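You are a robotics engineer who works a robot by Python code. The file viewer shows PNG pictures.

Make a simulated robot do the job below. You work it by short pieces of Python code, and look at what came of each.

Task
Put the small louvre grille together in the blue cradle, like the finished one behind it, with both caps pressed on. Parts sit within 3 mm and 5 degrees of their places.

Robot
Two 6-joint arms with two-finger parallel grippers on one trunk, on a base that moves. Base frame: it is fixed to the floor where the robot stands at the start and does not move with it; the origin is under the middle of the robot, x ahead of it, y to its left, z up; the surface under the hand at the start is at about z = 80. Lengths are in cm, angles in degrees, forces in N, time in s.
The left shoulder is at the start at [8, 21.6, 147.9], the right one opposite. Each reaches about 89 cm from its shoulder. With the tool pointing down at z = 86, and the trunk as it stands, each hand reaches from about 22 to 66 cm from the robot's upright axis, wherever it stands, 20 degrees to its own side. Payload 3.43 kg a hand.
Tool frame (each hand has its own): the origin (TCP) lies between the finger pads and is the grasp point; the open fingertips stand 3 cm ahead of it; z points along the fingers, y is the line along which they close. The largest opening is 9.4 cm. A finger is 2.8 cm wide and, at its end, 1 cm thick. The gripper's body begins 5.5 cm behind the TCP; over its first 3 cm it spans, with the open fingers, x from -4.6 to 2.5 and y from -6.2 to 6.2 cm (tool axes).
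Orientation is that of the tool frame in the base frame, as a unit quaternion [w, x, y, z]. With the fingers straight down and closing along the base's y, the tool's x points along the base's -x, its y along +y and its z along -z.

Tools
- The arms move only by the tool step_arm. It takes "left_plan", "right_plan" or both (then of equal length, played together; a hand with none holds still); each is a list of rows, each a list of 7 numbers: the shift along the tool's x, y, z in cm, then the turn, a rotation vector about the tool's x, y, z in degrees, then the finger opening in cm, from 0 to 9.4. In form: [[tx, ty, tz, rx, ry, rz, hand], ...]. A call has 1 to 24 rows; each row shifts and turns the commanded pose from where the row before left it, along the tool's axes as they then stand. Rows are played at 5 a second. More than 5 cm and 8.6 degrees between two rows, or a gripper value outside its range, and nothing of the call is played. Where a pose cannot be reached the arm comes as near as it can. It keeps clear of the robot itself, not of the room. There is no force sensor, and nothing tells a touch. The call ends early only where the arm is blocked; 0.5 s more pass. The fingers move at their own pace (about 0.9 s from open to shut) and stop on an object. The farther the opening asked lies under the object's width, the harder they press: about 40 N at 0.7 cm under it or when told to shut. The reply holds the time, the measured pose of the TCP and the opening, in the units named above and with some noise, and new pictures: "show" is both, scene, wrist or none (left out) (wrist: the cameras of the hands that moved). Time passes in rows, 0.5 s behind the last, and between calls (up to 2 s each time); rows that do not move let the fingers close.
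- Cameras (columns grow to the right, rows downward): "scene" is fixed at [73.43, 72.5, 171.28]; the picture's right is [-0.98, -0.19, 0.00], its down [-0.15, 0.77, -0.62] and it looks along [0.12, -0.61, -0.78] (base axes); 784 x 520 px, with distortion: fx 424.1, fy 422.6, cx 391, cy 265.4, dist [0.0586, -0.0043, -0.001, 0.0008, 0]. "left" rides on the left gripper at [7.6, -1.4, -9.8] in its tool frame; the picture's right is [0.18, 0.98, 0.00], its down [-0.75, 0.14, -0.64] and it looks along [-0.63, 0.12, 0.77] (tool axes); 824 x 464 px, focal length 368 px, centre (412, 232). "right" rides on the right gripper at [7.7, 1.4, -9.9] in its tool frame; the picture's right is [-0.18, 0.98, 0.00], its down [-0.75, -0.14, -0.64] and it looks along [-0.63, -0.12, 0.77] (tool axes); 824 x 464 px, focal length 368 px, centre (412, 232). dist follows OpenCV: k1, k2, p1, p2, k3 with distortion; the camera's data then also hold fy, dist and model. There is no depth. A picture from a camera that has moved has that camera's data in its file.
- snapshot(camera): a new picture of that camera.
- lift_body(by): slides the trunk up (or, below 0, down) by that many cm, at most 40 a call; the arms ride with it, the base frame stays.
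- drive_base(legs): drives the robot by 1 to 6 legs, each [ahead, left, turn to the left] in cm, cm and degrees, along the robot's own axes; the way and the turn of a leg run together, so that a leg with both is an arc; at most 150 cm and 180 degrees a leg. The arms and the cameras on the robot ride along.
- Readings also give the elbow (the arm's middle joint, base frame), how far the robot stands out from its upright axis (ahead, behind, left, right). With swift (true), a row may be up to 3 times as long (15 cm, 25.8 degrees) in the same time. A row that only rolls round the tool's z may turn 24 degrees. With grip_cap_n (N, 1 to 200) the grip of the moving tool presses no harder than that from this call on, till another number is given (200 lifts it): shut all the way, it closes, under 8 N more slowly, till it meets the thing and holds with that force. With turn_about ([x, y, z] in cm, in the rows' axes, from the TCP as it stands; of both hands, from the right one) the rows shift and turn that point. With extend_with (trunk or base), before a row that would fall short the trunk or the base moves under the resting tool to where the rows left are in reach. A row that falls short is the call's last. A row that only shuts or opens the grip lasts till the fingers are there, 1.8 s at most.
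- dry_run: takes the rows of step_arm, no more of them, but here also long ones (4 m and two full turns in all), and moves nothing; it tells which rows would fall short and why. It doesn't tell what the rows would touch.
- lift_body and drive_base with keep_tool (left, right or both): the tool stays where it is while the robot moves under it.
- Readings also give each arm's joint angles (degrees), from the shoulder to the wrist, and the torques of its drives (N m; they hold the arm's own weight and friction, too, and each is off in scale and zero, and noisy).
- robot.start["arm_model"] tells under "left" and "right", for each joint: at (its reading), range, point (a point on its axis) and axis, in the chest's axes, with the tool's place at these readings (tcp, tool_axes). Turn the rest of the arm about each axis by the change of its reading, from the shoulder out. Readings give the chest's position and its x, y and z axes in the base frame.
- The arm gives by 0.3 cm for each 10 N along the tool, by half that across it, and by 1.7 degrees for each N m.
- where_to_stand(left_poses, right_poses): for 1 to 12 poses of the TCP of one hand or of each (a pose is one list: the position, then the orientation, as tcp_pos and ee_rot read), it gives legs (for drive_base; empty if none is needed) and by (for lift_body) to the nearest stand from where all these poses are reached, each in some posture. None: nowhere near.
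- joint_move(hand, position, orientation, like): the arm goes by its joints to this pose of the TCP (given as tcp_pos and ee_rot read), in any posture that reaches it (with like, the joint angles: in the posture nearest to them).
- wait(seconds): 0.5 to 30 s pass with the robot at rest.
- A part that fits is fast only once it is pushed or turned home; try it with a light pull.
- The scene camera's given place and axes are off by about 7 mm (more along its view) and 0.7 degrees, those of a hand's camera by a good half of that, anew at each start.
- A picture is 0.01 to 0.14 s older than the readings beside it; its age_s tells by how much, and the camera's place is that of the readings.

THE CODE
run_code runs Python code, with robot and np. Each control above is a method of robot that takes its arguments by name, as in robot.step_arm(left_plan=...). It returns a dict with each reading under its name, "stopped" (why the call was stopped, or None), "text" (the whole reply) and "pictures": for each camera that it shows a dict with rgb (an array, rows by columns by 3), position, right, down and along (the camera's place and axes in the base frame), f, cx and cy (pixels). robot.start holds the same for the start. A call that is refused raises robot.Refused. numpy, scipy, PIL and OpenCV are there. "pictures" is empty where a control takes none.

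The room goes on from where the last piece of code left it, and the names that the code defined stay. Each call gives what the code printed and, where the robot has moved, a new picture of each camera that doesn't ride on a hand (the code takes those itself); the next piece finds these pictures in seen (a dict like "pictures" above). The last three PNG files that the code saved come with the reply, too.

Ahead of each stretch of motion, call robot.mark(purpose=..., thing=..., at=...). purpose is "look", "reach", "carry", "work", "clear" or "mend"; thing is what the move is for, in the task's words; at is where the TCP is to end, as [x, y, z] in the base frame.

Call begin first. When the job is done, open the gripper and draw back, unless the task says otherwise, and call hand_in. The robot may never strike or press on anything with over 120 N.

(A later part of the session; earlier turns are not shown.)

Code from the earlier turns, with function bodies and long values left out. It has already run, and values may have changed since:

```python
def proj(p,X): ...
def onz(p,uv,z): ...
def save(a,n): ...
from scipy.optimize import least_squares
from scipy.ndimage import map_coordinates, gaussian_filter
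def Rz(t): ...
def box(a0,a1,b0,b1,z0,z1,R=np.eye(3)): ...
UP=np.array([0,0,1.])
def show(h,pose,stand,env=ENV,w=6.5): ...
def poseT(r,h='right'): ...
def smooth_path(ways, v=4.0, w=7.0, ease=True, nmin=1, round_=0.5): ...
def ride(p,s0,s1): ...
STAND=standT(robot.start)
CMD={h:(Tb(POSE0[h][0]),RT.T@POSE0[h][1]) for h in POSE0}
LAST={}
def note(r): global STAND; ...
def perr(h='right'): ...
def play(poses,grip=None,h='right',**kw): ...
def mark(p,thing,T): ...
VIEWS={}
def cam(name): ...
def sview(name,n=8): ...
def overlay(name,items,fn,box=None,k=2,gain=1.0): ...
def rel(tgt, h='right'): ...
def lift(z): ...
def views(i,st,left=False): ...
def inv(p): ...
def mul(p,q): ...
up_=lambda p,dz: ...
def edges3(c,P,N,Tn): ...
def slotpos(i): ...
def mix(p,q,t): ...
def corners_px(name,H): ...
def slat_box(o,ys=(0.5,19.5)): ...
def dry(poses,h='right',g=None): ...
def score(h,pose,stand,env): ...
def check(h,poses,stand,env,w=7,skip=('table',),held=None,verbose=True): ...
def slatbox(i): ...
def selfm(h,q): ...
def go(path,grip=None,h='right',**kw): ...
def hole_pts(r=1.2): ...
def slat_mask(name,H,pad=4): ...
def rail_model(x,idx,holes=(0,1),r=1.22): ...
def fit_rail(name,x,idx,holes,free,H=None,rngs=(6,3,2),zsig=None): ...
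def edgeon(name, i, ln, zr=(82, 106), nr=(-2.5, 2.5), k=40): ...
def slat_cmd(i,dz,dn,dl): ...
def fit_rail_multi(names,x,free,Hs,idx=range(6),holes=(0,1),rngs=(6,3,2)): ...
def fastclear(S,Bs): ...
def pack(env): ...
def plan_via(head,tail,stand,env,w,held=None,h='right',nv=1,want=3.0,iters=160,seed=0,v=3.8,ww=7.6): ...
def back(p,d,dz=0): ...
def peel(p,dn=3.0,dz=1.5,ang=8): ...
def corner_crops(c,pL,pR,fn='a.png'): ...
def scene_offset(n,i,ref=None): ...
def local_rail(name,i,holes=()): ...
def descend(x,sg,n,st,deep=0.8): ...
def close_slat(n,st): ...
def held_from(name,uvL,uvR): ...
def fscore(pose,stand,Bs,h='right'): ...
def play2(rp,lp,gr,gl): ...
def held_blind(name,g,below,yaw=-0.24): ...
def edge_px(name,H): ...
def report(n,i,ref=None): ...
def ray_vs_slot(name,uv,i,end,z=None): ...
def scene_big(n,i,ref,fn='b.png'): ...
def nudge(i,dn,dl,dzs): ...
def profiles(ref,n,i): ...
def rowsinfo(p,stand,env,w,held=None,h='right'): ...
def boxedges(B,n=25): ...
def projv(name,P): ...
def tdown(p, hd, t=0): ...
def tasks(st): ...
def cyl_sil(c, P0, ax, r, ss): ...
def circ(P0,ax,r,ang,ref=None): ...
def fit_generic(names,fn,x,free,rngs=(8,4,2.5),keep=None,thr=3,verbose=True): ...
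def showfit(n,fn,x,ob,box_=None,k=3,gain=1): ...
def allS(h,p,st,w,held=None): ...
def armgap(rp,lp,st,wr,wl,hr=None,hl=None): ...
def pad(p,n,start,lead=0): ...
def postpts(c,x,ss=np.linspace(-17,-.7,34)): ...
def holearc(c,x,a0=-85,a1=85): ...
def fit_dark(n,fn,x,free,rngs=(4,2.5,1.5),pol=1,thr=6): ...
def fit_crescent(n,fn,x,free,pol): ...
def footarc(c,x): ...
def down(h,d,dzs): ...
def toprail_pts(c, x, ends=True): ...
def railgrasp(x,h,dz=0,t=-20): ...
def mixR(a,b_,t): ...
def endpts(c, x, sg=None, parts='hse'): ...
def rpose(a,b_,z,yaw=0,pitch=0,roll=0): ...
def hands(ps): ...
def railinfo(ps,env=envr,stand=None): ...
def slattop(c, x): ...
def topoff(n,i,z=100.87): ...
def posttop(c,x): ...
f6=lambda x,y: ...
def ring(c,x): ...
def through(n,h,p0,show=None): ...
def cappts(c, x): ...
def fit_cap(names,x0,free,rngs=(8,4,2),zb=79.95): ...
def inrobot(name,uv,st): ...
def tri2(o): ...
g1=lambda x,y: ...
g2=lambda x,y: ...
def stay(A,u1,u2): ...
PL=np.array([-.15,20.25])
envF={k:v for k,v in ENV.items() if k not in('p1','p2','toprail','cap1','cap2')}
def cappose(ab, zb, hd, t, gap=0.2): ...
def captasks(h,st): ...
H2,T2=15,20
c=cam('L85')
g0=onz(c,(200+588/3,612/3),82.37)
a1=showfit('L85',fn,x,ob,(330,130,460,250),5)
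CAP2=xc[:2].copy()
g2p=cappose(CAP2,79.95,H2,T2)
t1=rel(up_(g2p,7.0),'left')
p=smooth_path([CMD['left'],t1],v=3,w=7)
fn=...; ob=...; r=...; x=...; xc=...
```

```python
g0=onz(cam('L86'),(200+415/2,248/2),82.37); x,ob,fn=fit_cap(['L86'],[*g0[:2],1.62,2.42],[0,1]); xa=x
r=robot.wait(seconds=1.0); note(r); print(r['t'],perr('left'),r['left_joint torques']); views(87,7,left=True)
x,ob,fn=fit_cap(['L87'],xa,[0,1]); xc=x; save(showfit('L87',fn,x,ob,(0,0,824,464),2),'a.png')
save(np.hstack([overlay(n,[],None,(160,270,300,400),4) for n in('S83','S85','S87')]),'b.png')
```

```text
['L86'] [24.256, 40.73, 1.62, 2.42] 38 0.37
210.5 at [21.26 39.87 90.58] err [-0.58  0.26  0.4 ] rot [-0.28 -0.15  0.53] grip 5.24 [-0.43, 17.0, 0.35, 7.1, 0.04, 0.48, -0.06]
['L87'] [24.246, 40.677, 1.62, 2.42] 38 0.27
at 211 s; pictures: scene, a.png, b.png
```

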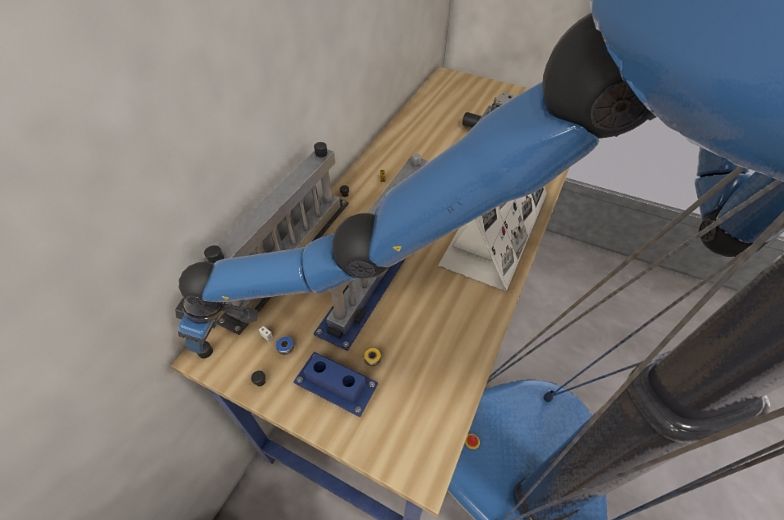

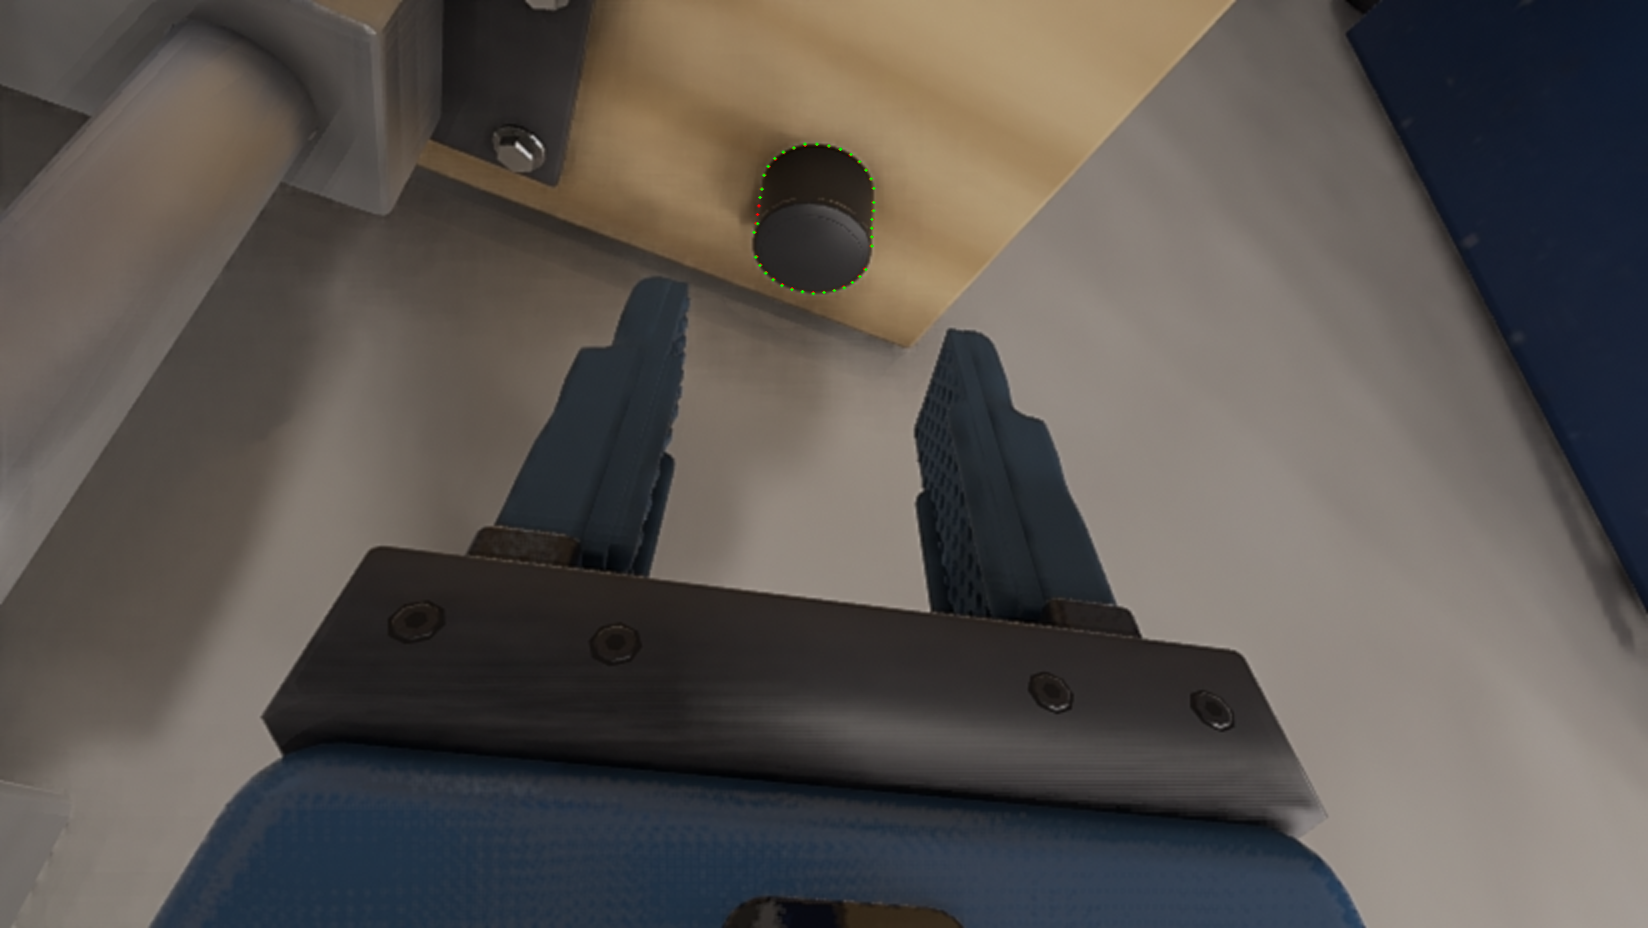

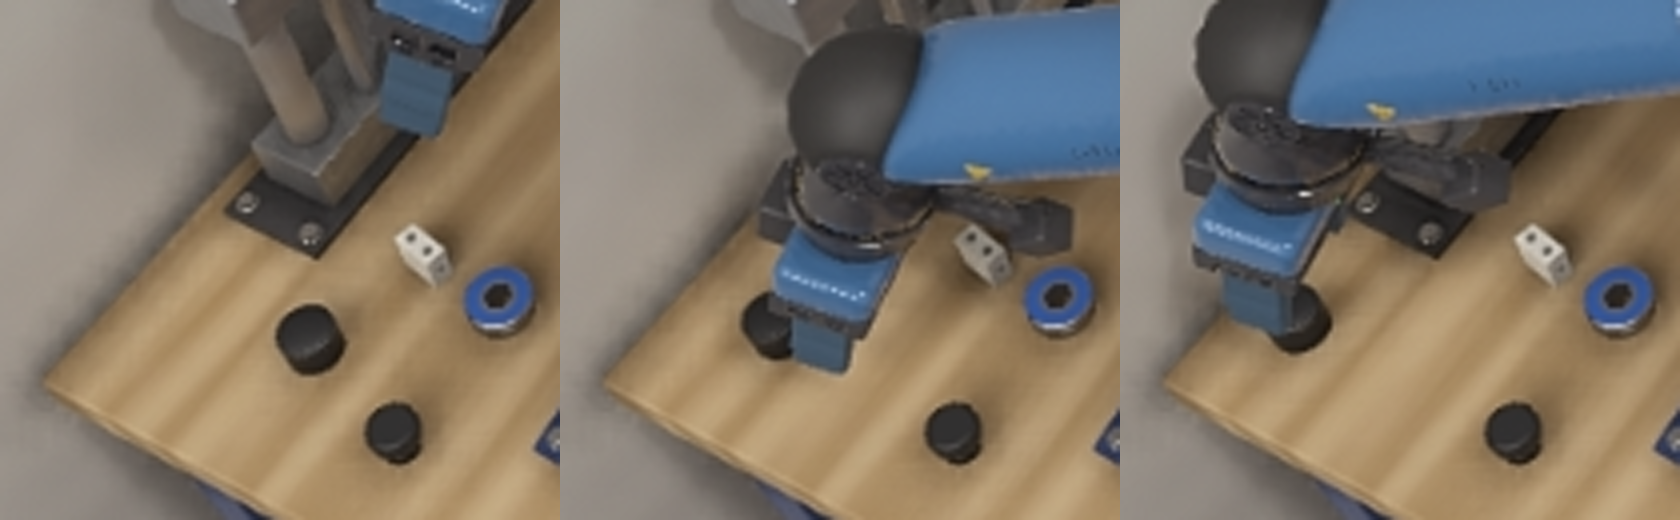

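```python
CAP2=xc[:2].copy(); g2p=cappose(CAP2,79.95,H2,T2)
for z in(141,140.5,140,139):
    st=(*STAND[:3],z); print(z,show('left',g2p,st,envF,5.2),show('left',CMD['left'],st,envF,5.2)[1], show('right',ride(CMD['right'],STAND,st),st,envF,7)[1:])
mark('mend','left cap',g2p[0]); s0=STAND
r=robot.lift_body(by=float(139.8-STAND[3]),keep_tool='left'); note(r); CMD['right']=ride(CMD['right'],s0,STAND); print(r['t'],r['stopped'],STAND[3],perr('left'))
views(88,7,left=True); x,ob,fn=fit_cap(['L88'],[*CAP2,1.62,2.42],[0,1])
if ob['L88'][2].sum()>30:
    g2p=cappose(x[:2],79.95,H2,T2); c_=rel(g2p,'left')
    p=smooth_path([CMD['left'],up_(c_,3.6),up_(c_,1.0)],v=2.8,w=7); check('left',p,STAND,envF,5.2)
    mark('reach','left cap',g2p[0]); r=go(p,5.2,'left'); views(89,7,left=True)
    x,ob,fn=fit_cap(['L89'],x,[0,1]); xc=x; save(showfit('L89',fn,x,ob,(200,0,620,330),3),'a.png')
```

```text
141 ([69.0, 42.0, 28.0, 3.0, -51.0, -8.0], (5.0, 'model'), (2.6, 'wall')) (5.4, 'pl') ((31.2, 'prop'), (16.2, 'prop'))
140.5 ([69.0, 41.0, 31.0, 3.0, -53.0, -8.0], (5.0, 'model'), (2.6, 'wall')) (5.2, 'pl') ((31.0, 'prop'), (16.1, 'prop'))
140 ([69.0, 40.0, 34.0, 3.0, -54.0, -8.0], (5.0, 'model'), (2.6, 'wall')) (5.0, 'pl') ((30.8, 'prop'), (16.0, 'prop'))
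139 ([69.0, 39.0, 38.0, 3.0, -58.0, -8.0], (5.0, 'model'), (2.6, 'wall')) (4.7, 'pl') ((30.4, 'prop'), (15.9, 'prop'))
212.7 None 139.96 at [21.27 39.84 90.57] err [-0.57  0.23  0.39] rot [-0.28 -0.15  0.53] grip 5.24
['L88'] [24.293, 40.675, 1.62, 2.42] 38 0.29
left 4 rows; arm (4.6, 'model', 3) tool (2.0, 'wall', 3) held (99, '') joints 30.1 self 25.6 dq 11 q [ 69.  42.  32.   2. -54.  -8.]
t 214.4 at [23.68 40.49 84.37] err [-0.53  0.23  0.32] rot [-0.47 -0.24  0.44] grip 5.24 chest z 139.96
['L89'] [24.256, 40.615, 1.62, 2.42] 37 0.2
at 214 s; pictures: scene, a.png
```

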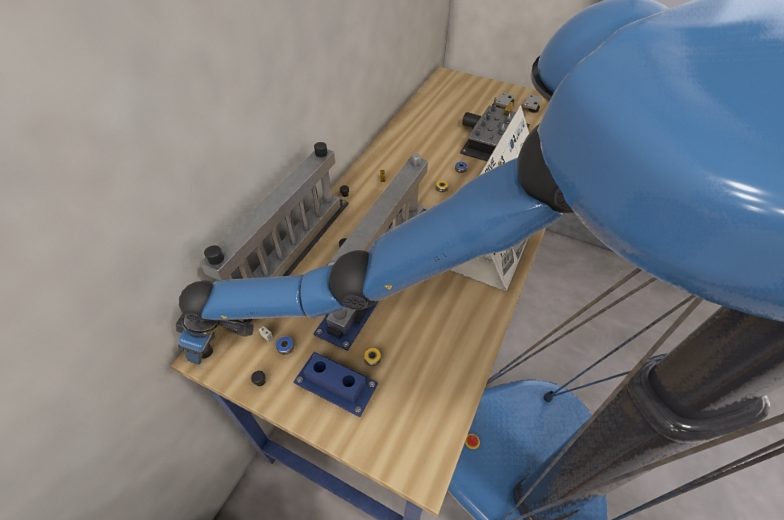

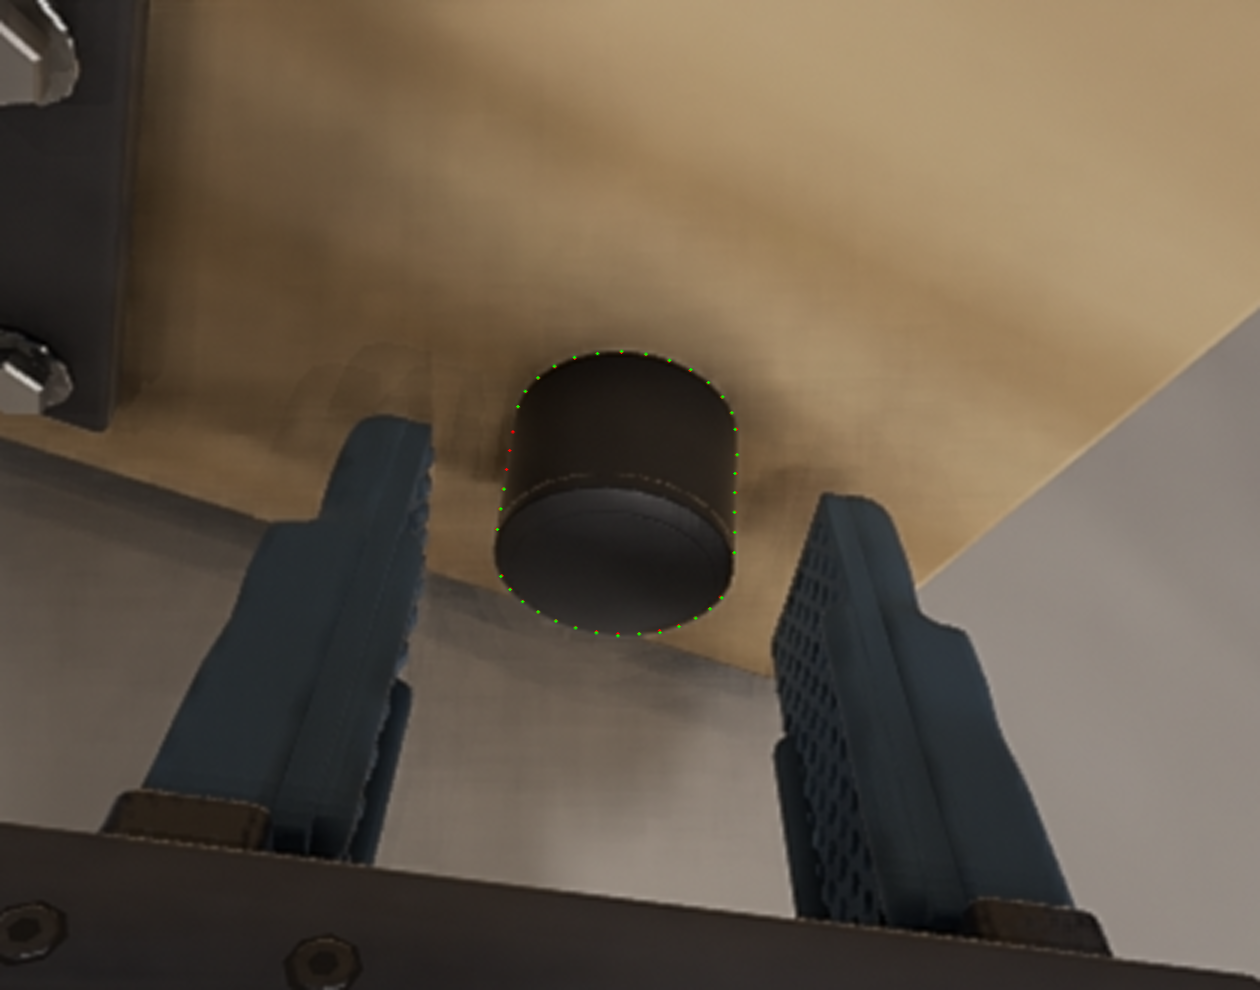

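```python
g2p=cappose(xc[:2],79.95,H2,T2,.25); c_=rel(g2p,'left')
mark('reach','left cap',g2p[0]); r=go([up_(c_,.3),c_],5.2,'left'); print(r['left_joint torques'])
r=play([CMD['left']],1.5,'left'); views(90,7,left=True)
x,ob,fn=fit_cap(['L90'],xc,[0,1]); v=VIEWS['L90']; CH=mul(inv((v['T'],v['R'])),(np.r_[x[:2],79.95],np.eye(3))); print(CH[0])
save(showfit('L90',fn,x,ob,(280,60,560,330),4),'a.png')
st=(*STAND[:3],150.1); capS=np.array([np.r_[CH[0]+CH[1]@[x_,y_,z_],.6] for x_,y_ in((1,0),(-1,0),(0,1),(0,-1)) for z_ in(.6,1.8)])
envC=dict(envF); envC['pl']=box(-1.4,1.1,19,21.5,80,102.95)
def capgoal(ab,zb,yaw=0): return mul((np.r_[ab,zb],Rz(np.radians(yaw))),inv(CH))
hv=capgoal(PL,104.0); c1=up_(CMD['left'],150.1-STAND[3])
p=smooth_path([c1,(np.array([14,33,101.5]),c1[1]),(np.array([6,25,107.8]),c1[1]),(hv[0]+[2.4,1,.6],hv[1]),hv],v=3.8,w=7); rowsinfo(p,st,envC,3.2,capS,'left')
```

```text
t 215.3 at [23.6  40.54 83.58] err [-0.53  0.33  0.4 ] rot [-0.12 -0.06  0.33] grip 5.24 chest z 139.96
[0.1, 18.09, 0.53, 7.19, 0.06, 0.52, -0.01]
t 216.0 at [23.62 40.54 83.55] err [-0.5   0.32  0.37] rot [-0.12 -0.06  0.33] grip 3.14 chest z 139.96
['L90'] [24.271, 40.741, 1.62, 2.42] 20 0.59
[0.58 0.01 3.62]
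0 [23.3 39.6 94. ] tilt 20 (8.7, 'wall') (3.2, 'wall') (3.6, 'wall') jm 37 sm 27.9 [69, 38, 39, 2, -57, -7]
1 [21.4 38.3 95.5] tilt 20 (10.6, 'wall') (2.7, 'model') (5.5, 'wall') jm 39 sm 24.5 [68, 31, 54, 2, -66, -6]
2 [19.  36.5 97.5] tilt 20 (10.3, 'pl') (2.8, 'model') (4.4, 'model') jm 40 sm 21.3 [67, 25, 68, 1, -73, -5]
3 [16.6 34.8 99.4] tilt 20 (10.3, 'pl') (2.8, 'model') (4.4, 'model') jm 36 sm 18.5 [66, 20, 80, 1, -79, -4]
4 [ 14.2  33.  101.3] tilt 20 (11.0, 'pl') (4.4, 'model') (5.2, 'model') jm 30 sm 16.1 [65, 15, 90, 0, -85, -2]
5 [ 11.9  30.9 103.1] tilt 20 (11.8, 'pl') (6.6, 'model') (7.0, 'model') jm 26 sm 13.9 [63, 11, 98, 0, -89, -1]
6 [  9.7  28.7 104.8] tilt 20 (12.9, 'pl') (7.3, 'pl') (8.7, 'grille') jm 21 sm 11.9 [61, 8, 106, -1, -94, 1]
7 [  7.5  26.6 106.5] tilt 20 (14.4, 'pl') (6.1, 'grille') (6.1, 'grille') jm 17 sm 10.1 [58, 5, 113, -2, -98, 4]
8 [  5.2  24.3 107.7] tilt 20 (15.9, 'pl') (4.6, 'pl') (4.3, 'grille') jm 14 sm 8.2 [55, 2, 119, -3, -101, 6]
9 [  2.6  22.  108. ] tilt 20 (17.4, 'pl') (2.6, 'pl') (1.9, 'pl') jm 13 sm 6.0 [52, -2, 124, -4, -102, 9]
10 [  0.2  20.6 107.8] tilt 20 (18.4, 'pl') (1.7, 'pl') (1.3, 'pl') jm 13 sm 4.1 [49, -6, 128, -5, -102, 12]
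11 [ -0.8  20.  107.6] tilt 20 (18.9, 'pl') (1.6, 'pl') (1.0, 'pl') jm 13 sm 3.3 [48, -8, 129, -5, -102, 13]
at 216 s; pictures: scene, a.png
```

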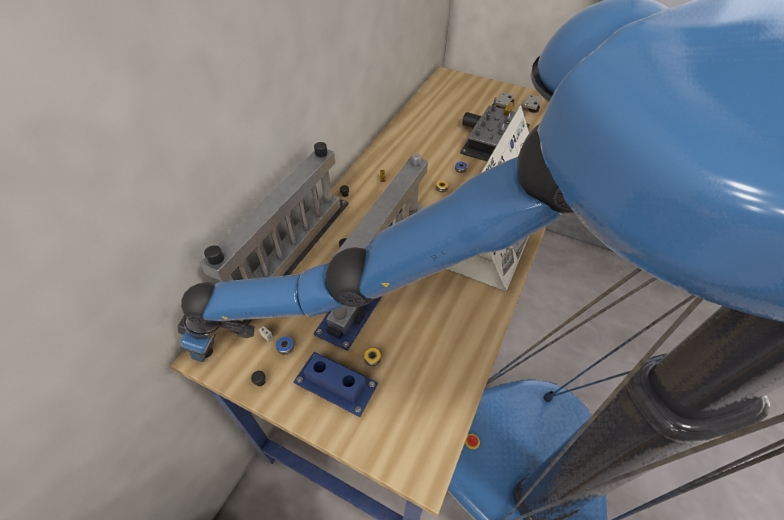

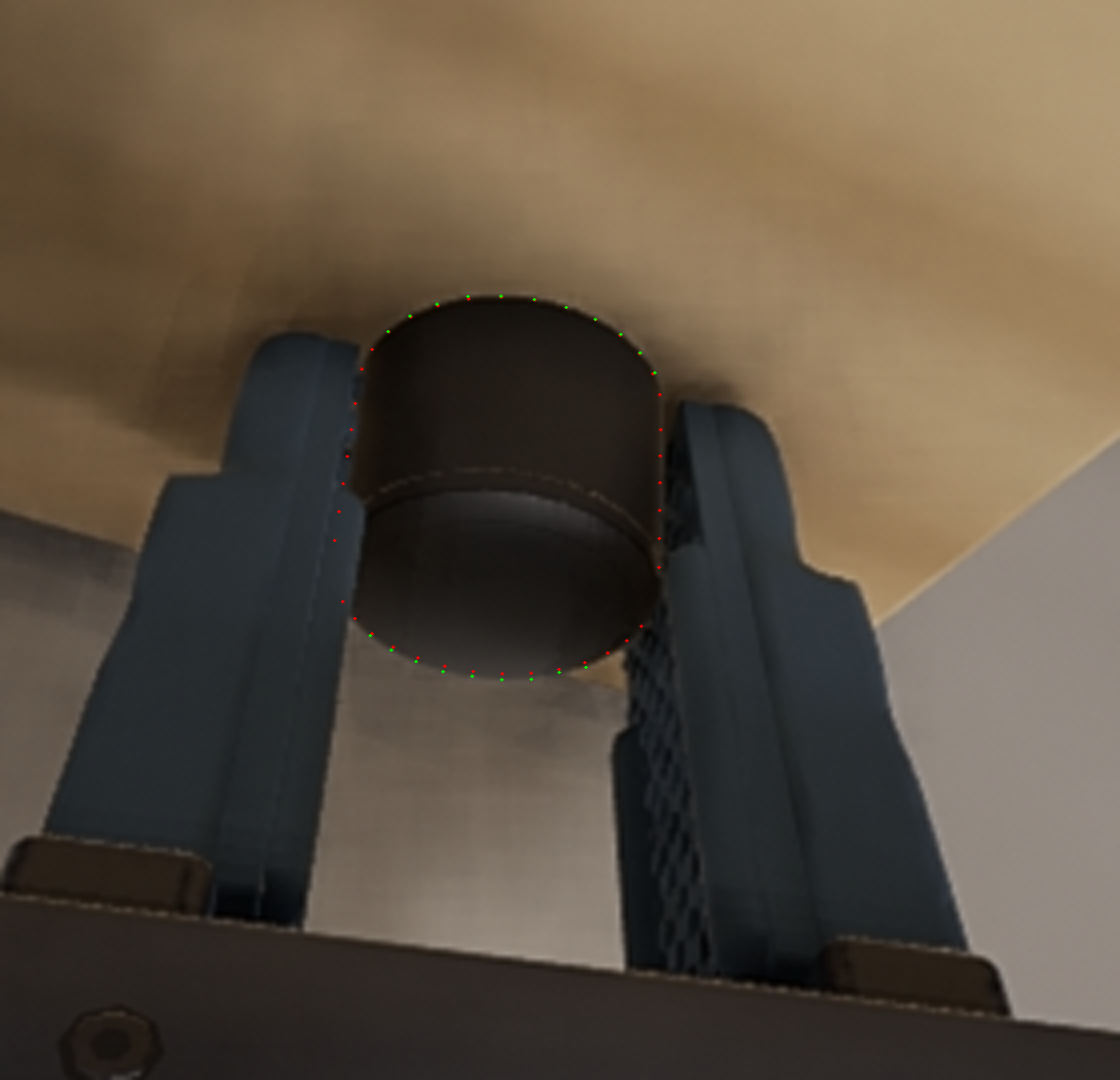

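```python
sview('S90ref')
mark('carry','left cap',capgoal(PL,100.8)[0]); r=lift(150.1); c1=CMD['left']
hvc=(hv[0]-[-.42,.25,.35],hv[1])
p=smooth_path([c1,(np.array([14,35,101.5]),c1[1]),(np.array([6,25.5,107.6]),c1[1]),(hvc[0]+[2.4,1,.6],hv[1]),hvc],v=3.8,w=7); check('left',p,STAND,envC,3.2,held=capS)
r=go(p,1.5,'left'); views(91,7,left=True); print(r['left_joint torques'])
save(overlay('L91',[],None,(280,0,560,300),4),'a.png'); save(np.hstack([overlay(n,[],None,(310,235,360,290),14) for n in('S90ref','S91')]),'b.png')
```

```text
t 217.8 chest z 150.09 at [-45.19 -41.36 114.7 ] err [-0.1   0.36  0.12] rot [-0.06 -0.18  0.33] grip 7.05
left 12 rows; arm (8.7, 'wall', 0) tool (1.2, 'pl', 11) held (0.7, 'pl', 11) joints 13.4 self 3.5 dq 16 q [  47.   -8.  128.   -6. -101.   13.]
t 220.8 at [ -0.7   20.11 107.72] err [-0.32  0.31  0.47] rot [ 0.06 -0.1   0.47] grip 3.14 chest z 150.09
[-0.72, 5.31, 0.24, 6.61, -0.2, 0.61, -0.04]
at 221 s; pictures: scene, a.png, b.png
```

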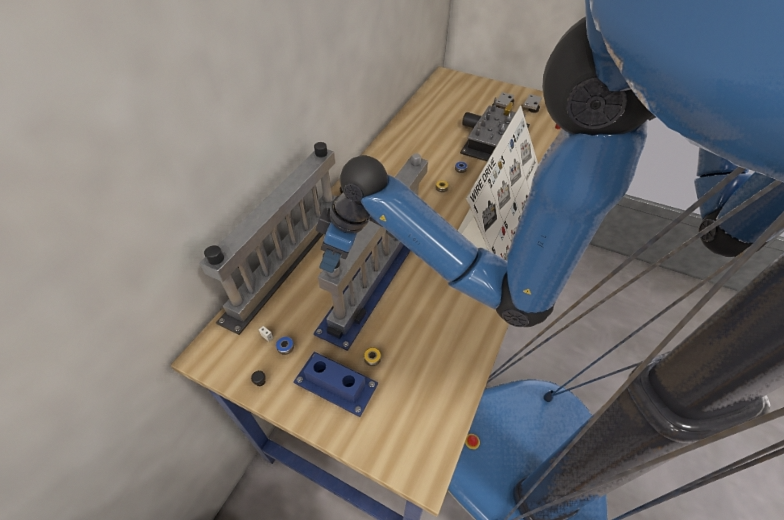

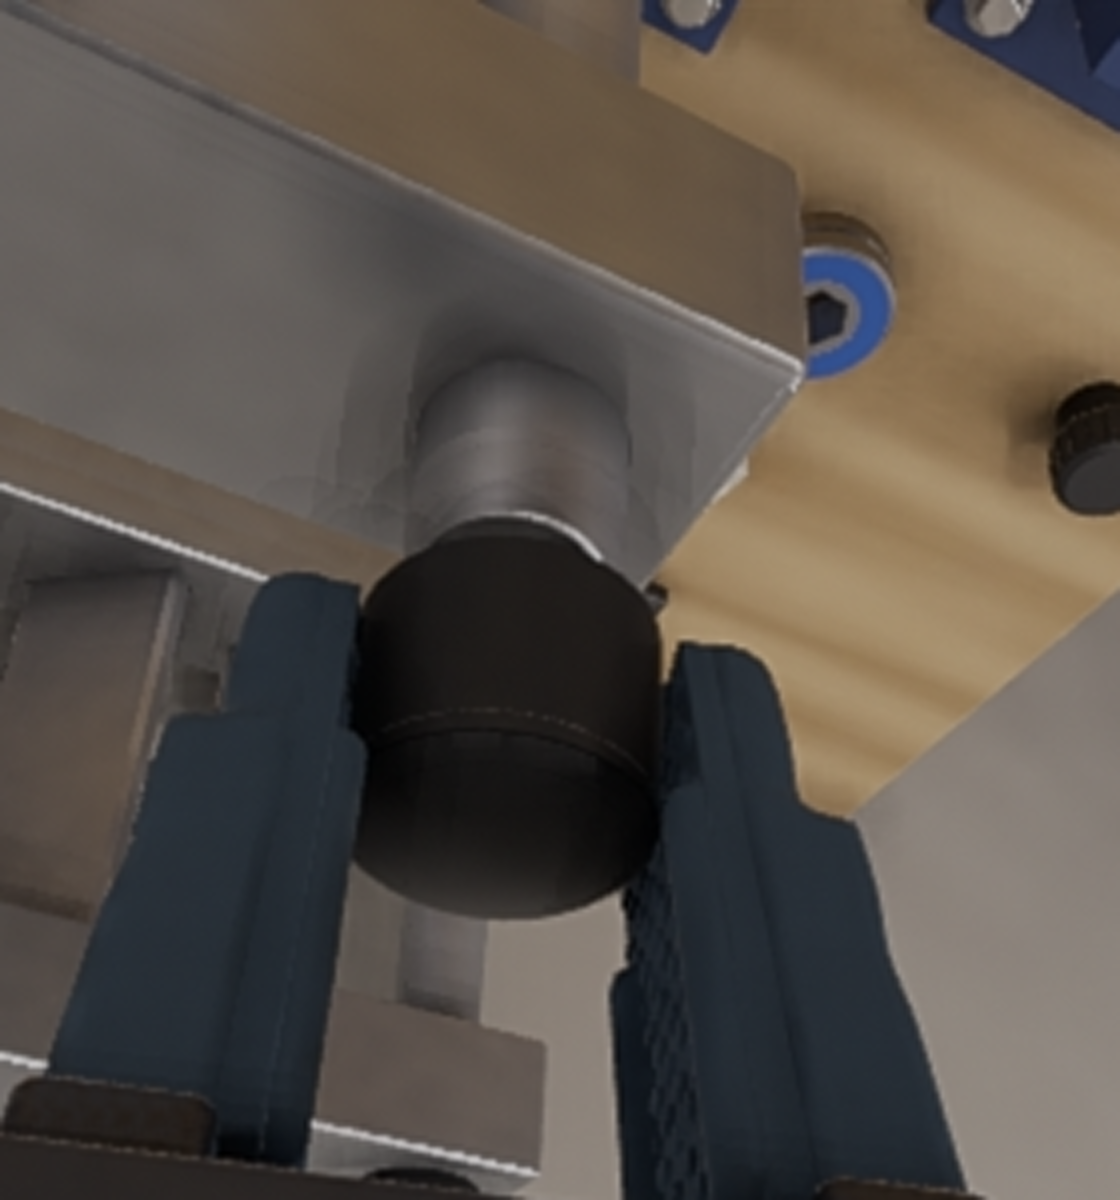

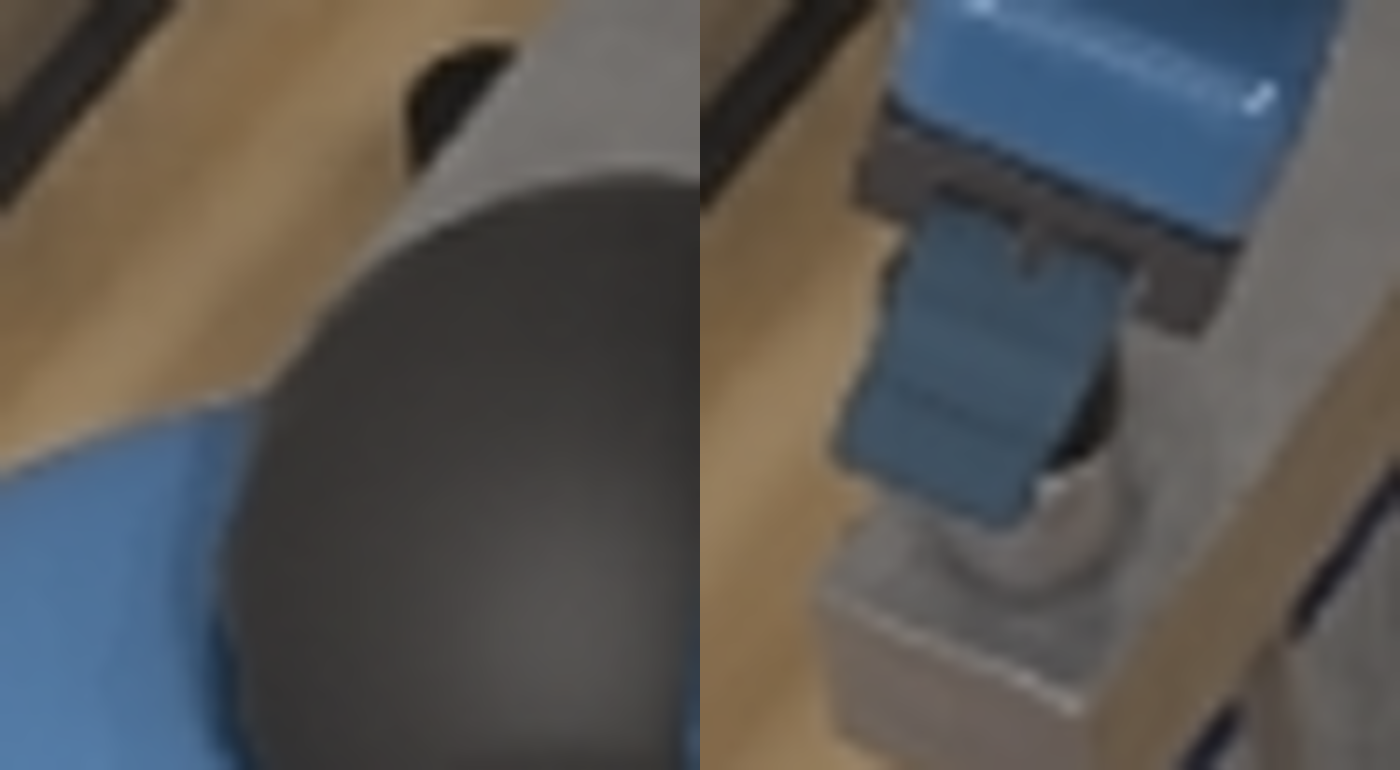

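```python
def stub(c,x):
    # x: a,b,ztop of the post
    P0=np.array(x[:3]); o=c['position']-P0
    Q=circ(P0-[0,0,2.12],UP*1.,1.27,np.linspace(-70,70,16),o); A=cyl_sil(c,P0,UP*1.,1.245,np.linspace(-1.9,-.8,5)); return [np.vstack(z) for z in zip(Q,A)]
def ridge(n,P,rng=4):
    # sub-pixel place of a thin bright line across the given points
    c=cam(n); uv,nn=edges3(c,*P); s=np.arange(-rng,rng+.01,.1); g=gaussian_filter(c['rgb'].astype(float).mean(-1),.5); Q=uv[:,None]+s[None,:,None]*nn[:,None]
    I=map_coordinates(g,[Q[...,1],Q[...,0]],order=3); k=I.argmax(1); return uv+s[k][:,None]*nn,nn,(k>2)&(k<len(s)-3)
def toparc(c,x,a0=-45,a1=45): P0=np.array(x[:3]); return circ(P0-[0,0,.02],UP*1.,1.03,np.linspace(a0,a1,14),c['position']-P0)
def measure_cap(n,p0,CH,zt=102.93):
    c=cam(n); v=VIEWS[n]; cp=mul((v['T'],v['R']),CH)[0]
    x=np.r_[p0,zt]
    for rng in(5,3,2):
        E,nn,ok=ridge(n,toparc(c,x),rng); s=least_squares(lambda y:((proj(c,toparc(c,[*y,zt])[0])-E)*nn).sum(1)[ok],x[:2],loss='soft_l1',f_scale=.3); x[:2]=s.x
    print('post from the top arc',x.round(2),ok.sum(),np.abs(s.fun).mean().round(2))
    x2,ob=fit_generic([n],stub,x,[0,1],(3,2),thr=2)
    arc=lambda c,y:circ(np.array(y[:3]),UP*1.,1.62,np.linspace(-62,62,20),c['position']-y[:3])
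    xk,obk=fit_dark(n,arc,cp,[0,1],(3,2,1.5),pol=1,thr=8); print('cap by the grip',cp.round(2))
    return x,x2,xk,[(proj(c,toparc(c,x)[0]),(255,0,0)),(proj(c,stub(c,x)[0]),(255,0,0)),(proj(c,arc(c,xk)[0]),(0,255,0))]
xp_,xp2,xk,it=measure_cap('L91',PL,CH); a1=overlay('L91',it,None,(360,70,460,170),8)
cs=cam('S91'); so=np.array([-.15,20.08,102.9]); d=xk-xp_
it=[(proj(cs,stub(cs,so)[0]),(255,0,0)),(proj(cs,cappts(cs,[*(so+d)[:2],(so+d)[2]+2.42,1.62,2.42])[0]),(0,255,0))]
save(np.hstack([a1,overlay('S91',it,None,(318,250,350,282),25)]),'a.png'); print(d)
```

```text
post from the top arc [ -0.49  20.38 102.93] 5 0.2
['L91'] [-0.558, 20.407, 102.93] 10 0.45
L91 [-0.059, 20.318, 104.121] 13 0.2
cap by the grip [ -0.04  20.32 104.12]
[ 0.43 -0.06  1.19]
at 221 s; pictures: a.png
```

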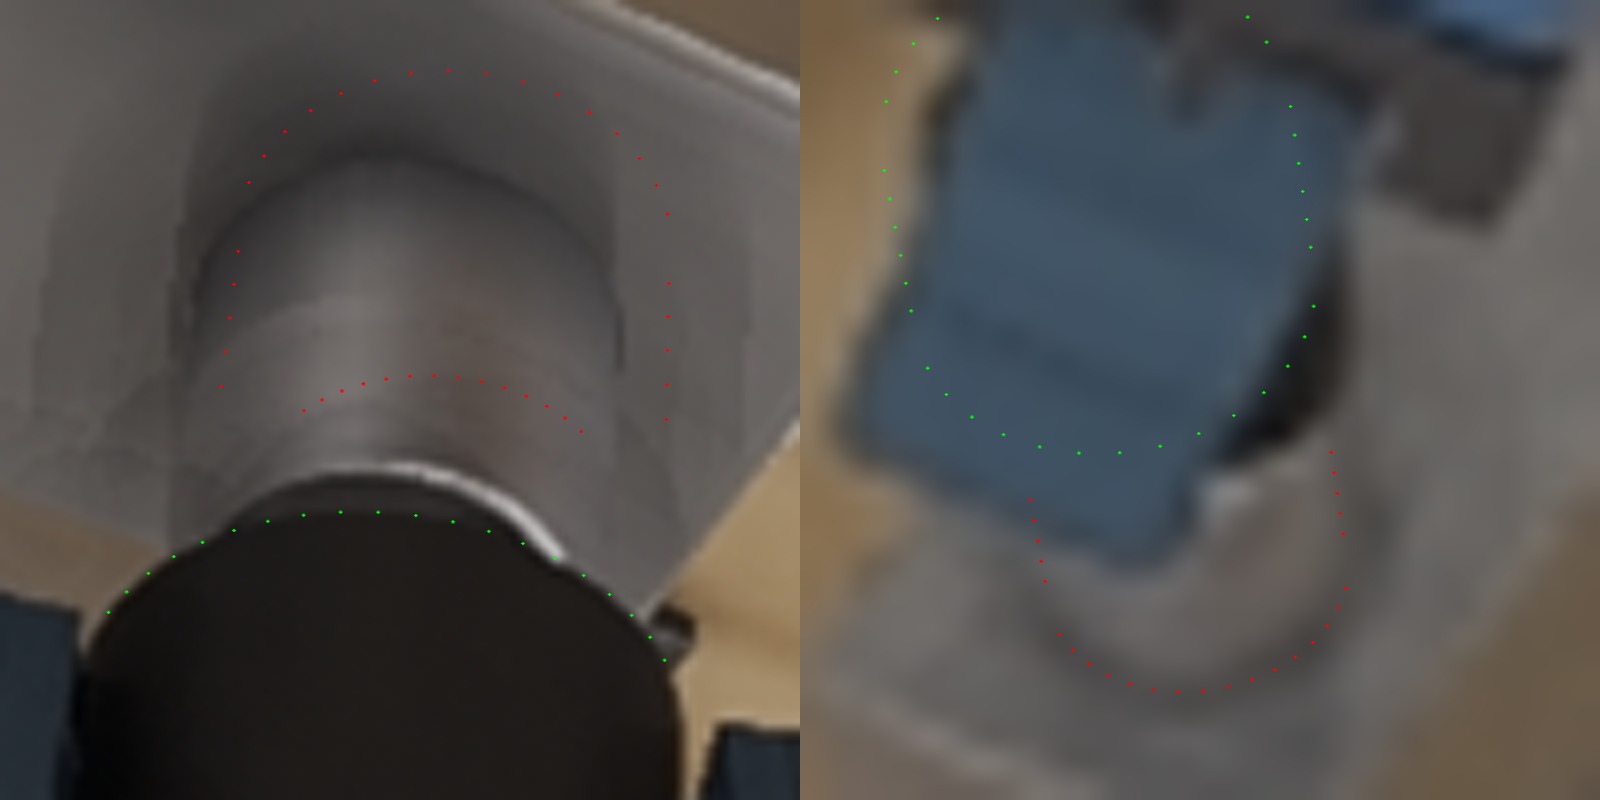

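```python
def fit_stub(n,org,k,topP,baseP,x0,zfix=None):
    c=cam(n); f=lambda P:(np.array(P,float)+.5)/k-.5+org; U1,U2=f(topP),f(baseP)
    def res(x):
        z=x[2] if zfix is None else zfix
        return np.r_[[np.linalg.norm(onz(c,u,z-.02)[:2]-x[:2])-1.03 for u in U1],[np.linalg.norm(onz(c,u,z-2.12)[:2]-x[:2])-1.26 for u in U2],[1e-3*(x[2]-x0[2])]]
    s=least_squares(res,x0); print(s.x.round(2),np.abs(s.fun).mean().round(3)); return np.r_[s.x[:2],s.x[2] if zfix is None else zfix]
tp=[(250,505),(300,476),(350,467),(400,467),(450,479),(500,503),(540,535),(558,553)]; bp=[(200,290),(230,228),(280,185),(330,162),(385,157),(450,168),(520,198),(580,245),(612,295),(620,340)]
xa=fit_stub('L91',(360,70),8,tp,bp,[0,20.2,102.93],102.93); xb=fit_stub('L91',(360,70),8,tp,bp,[0,20.2,102.93])
ims=[]
for xq in(xa,xb):
    d=xk-xq; print(d.round(2)); it=[(proj(cs,stub(cs,so)[0]),(255,0,0)),(proj(cs,cappts(cs,[*(so+d)[:2],(so+d)[2]+2.42,1.62,2.42])[0]),(0,255,0))]
    ims.append(overlay('S91',it,None,(322,250,350,282),20))
c=cam('L91'); ims.append(overlay('L91',[(proj(c,toparc(c,xa,-60,60)[0]),(255,0,0)),(proj(c,stub(c,xa)[0]),(255,0,0))],None,(370,75,450,155),8))
save(np.hstack(ims),'a.png')
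```

```text
[  0.18  20.38 102.93] 0.023
[ -0.04  20.29 103.21] 0.014
[-0.24 -0.06  1.19]
[-0.02  0.03  0.91]
at 221 s; pictures: a.png
```

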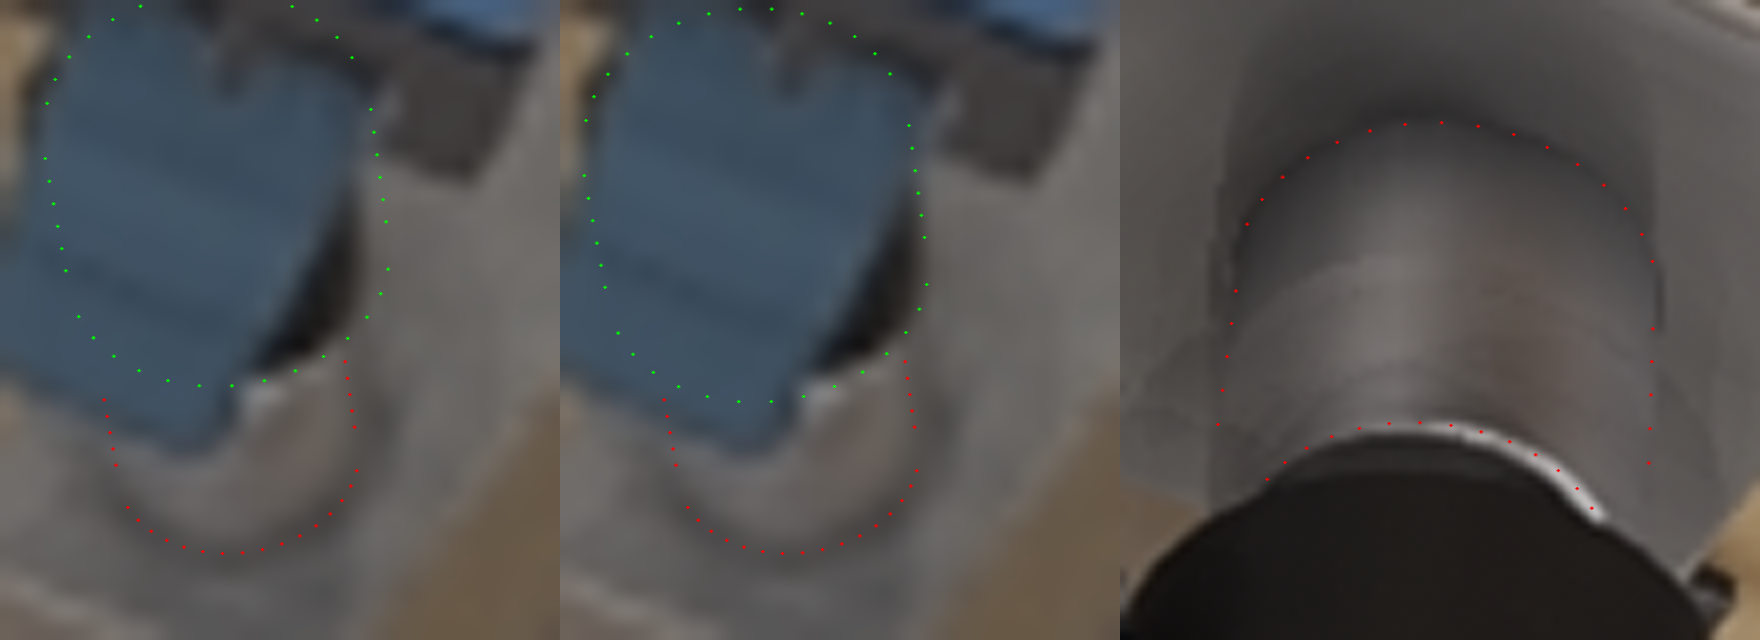

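```python
mark('work','left cap',poseT(LAST['r'],'left')[0]-[0,0,3.0]); r=go(down('left',(0,-.02),(0.5,1.0,1.5,1.95)),1.5,'left'); print(r['left_joint torques'])
views(92,7,left=True); save(np.hstack([overlay('L92',[],None,(320,60,500,260),4),overlay('S92',[],None,(318,250,350,282),25)]),'a.png')
```

```text
t 221.9 at [ -0.67  20.04 105.72] err [-0.29  0.27  0.42] rot [ 0.06 -0.1   0.47] grip 3.14 chest z 150.09
[0.5, 5.73, 0.77, 8.18, 0.0, 0.51, -0.1]
at 222 s; pictures: scene, a.png
```

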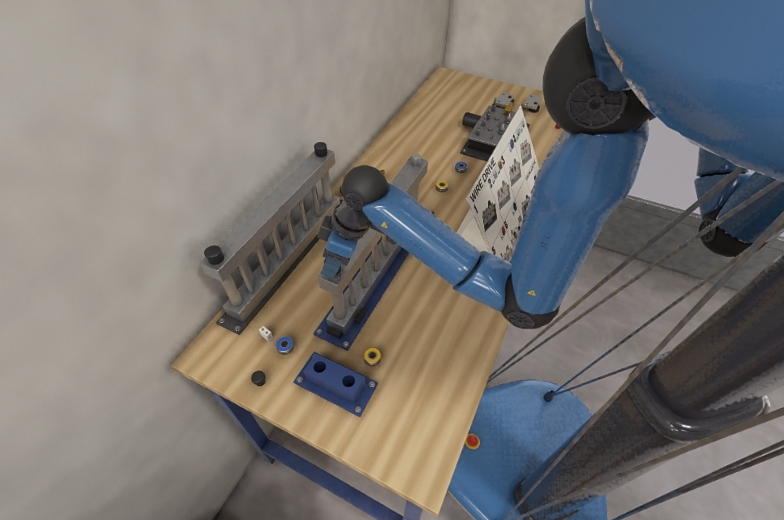

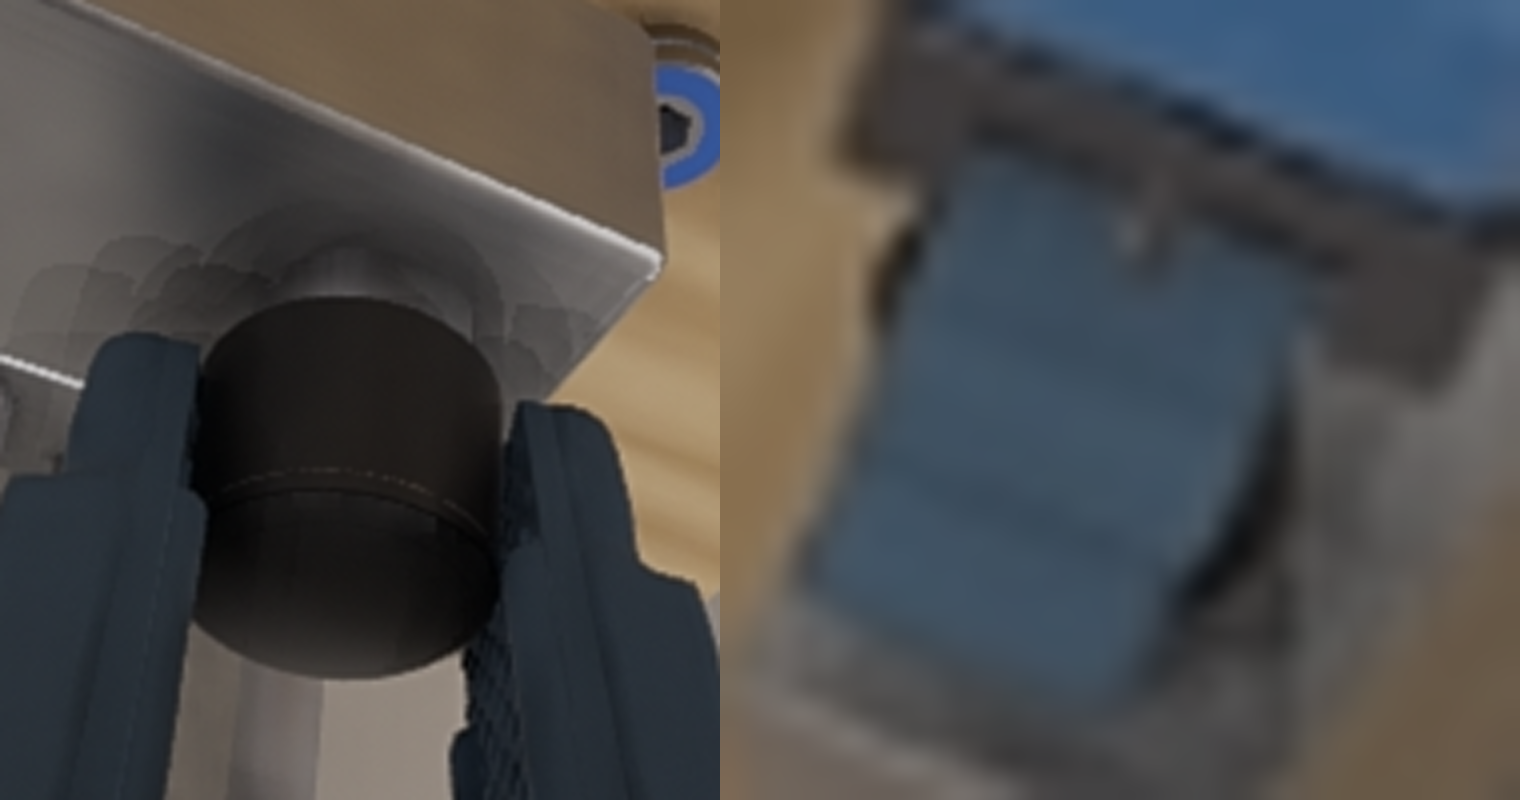

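```python
r=go(down('left',(0,0),(0.5,1.0,1.4,1.7,1.95)),1.5,'left'); print(r['left_joint torques'])
views(93,7,left=True); save(np.hstack([overlay('L93',[],None,(320,60,500,260),4),overlay('S93',[],None,(318,250,350,282),25)]),'a.png')
```

```text
t 223.0 at [ -0.89  20.18 104.61] err [-0.51  0.4   1.26] rot [ 0.11 -0.34  0.58] grip 3.14 chest z 150.04
[-0.51, -1.26, 0.87, 0.33, 0.14, -0.48, 0.02]
at 223 s; pictures: scene, a.png
```

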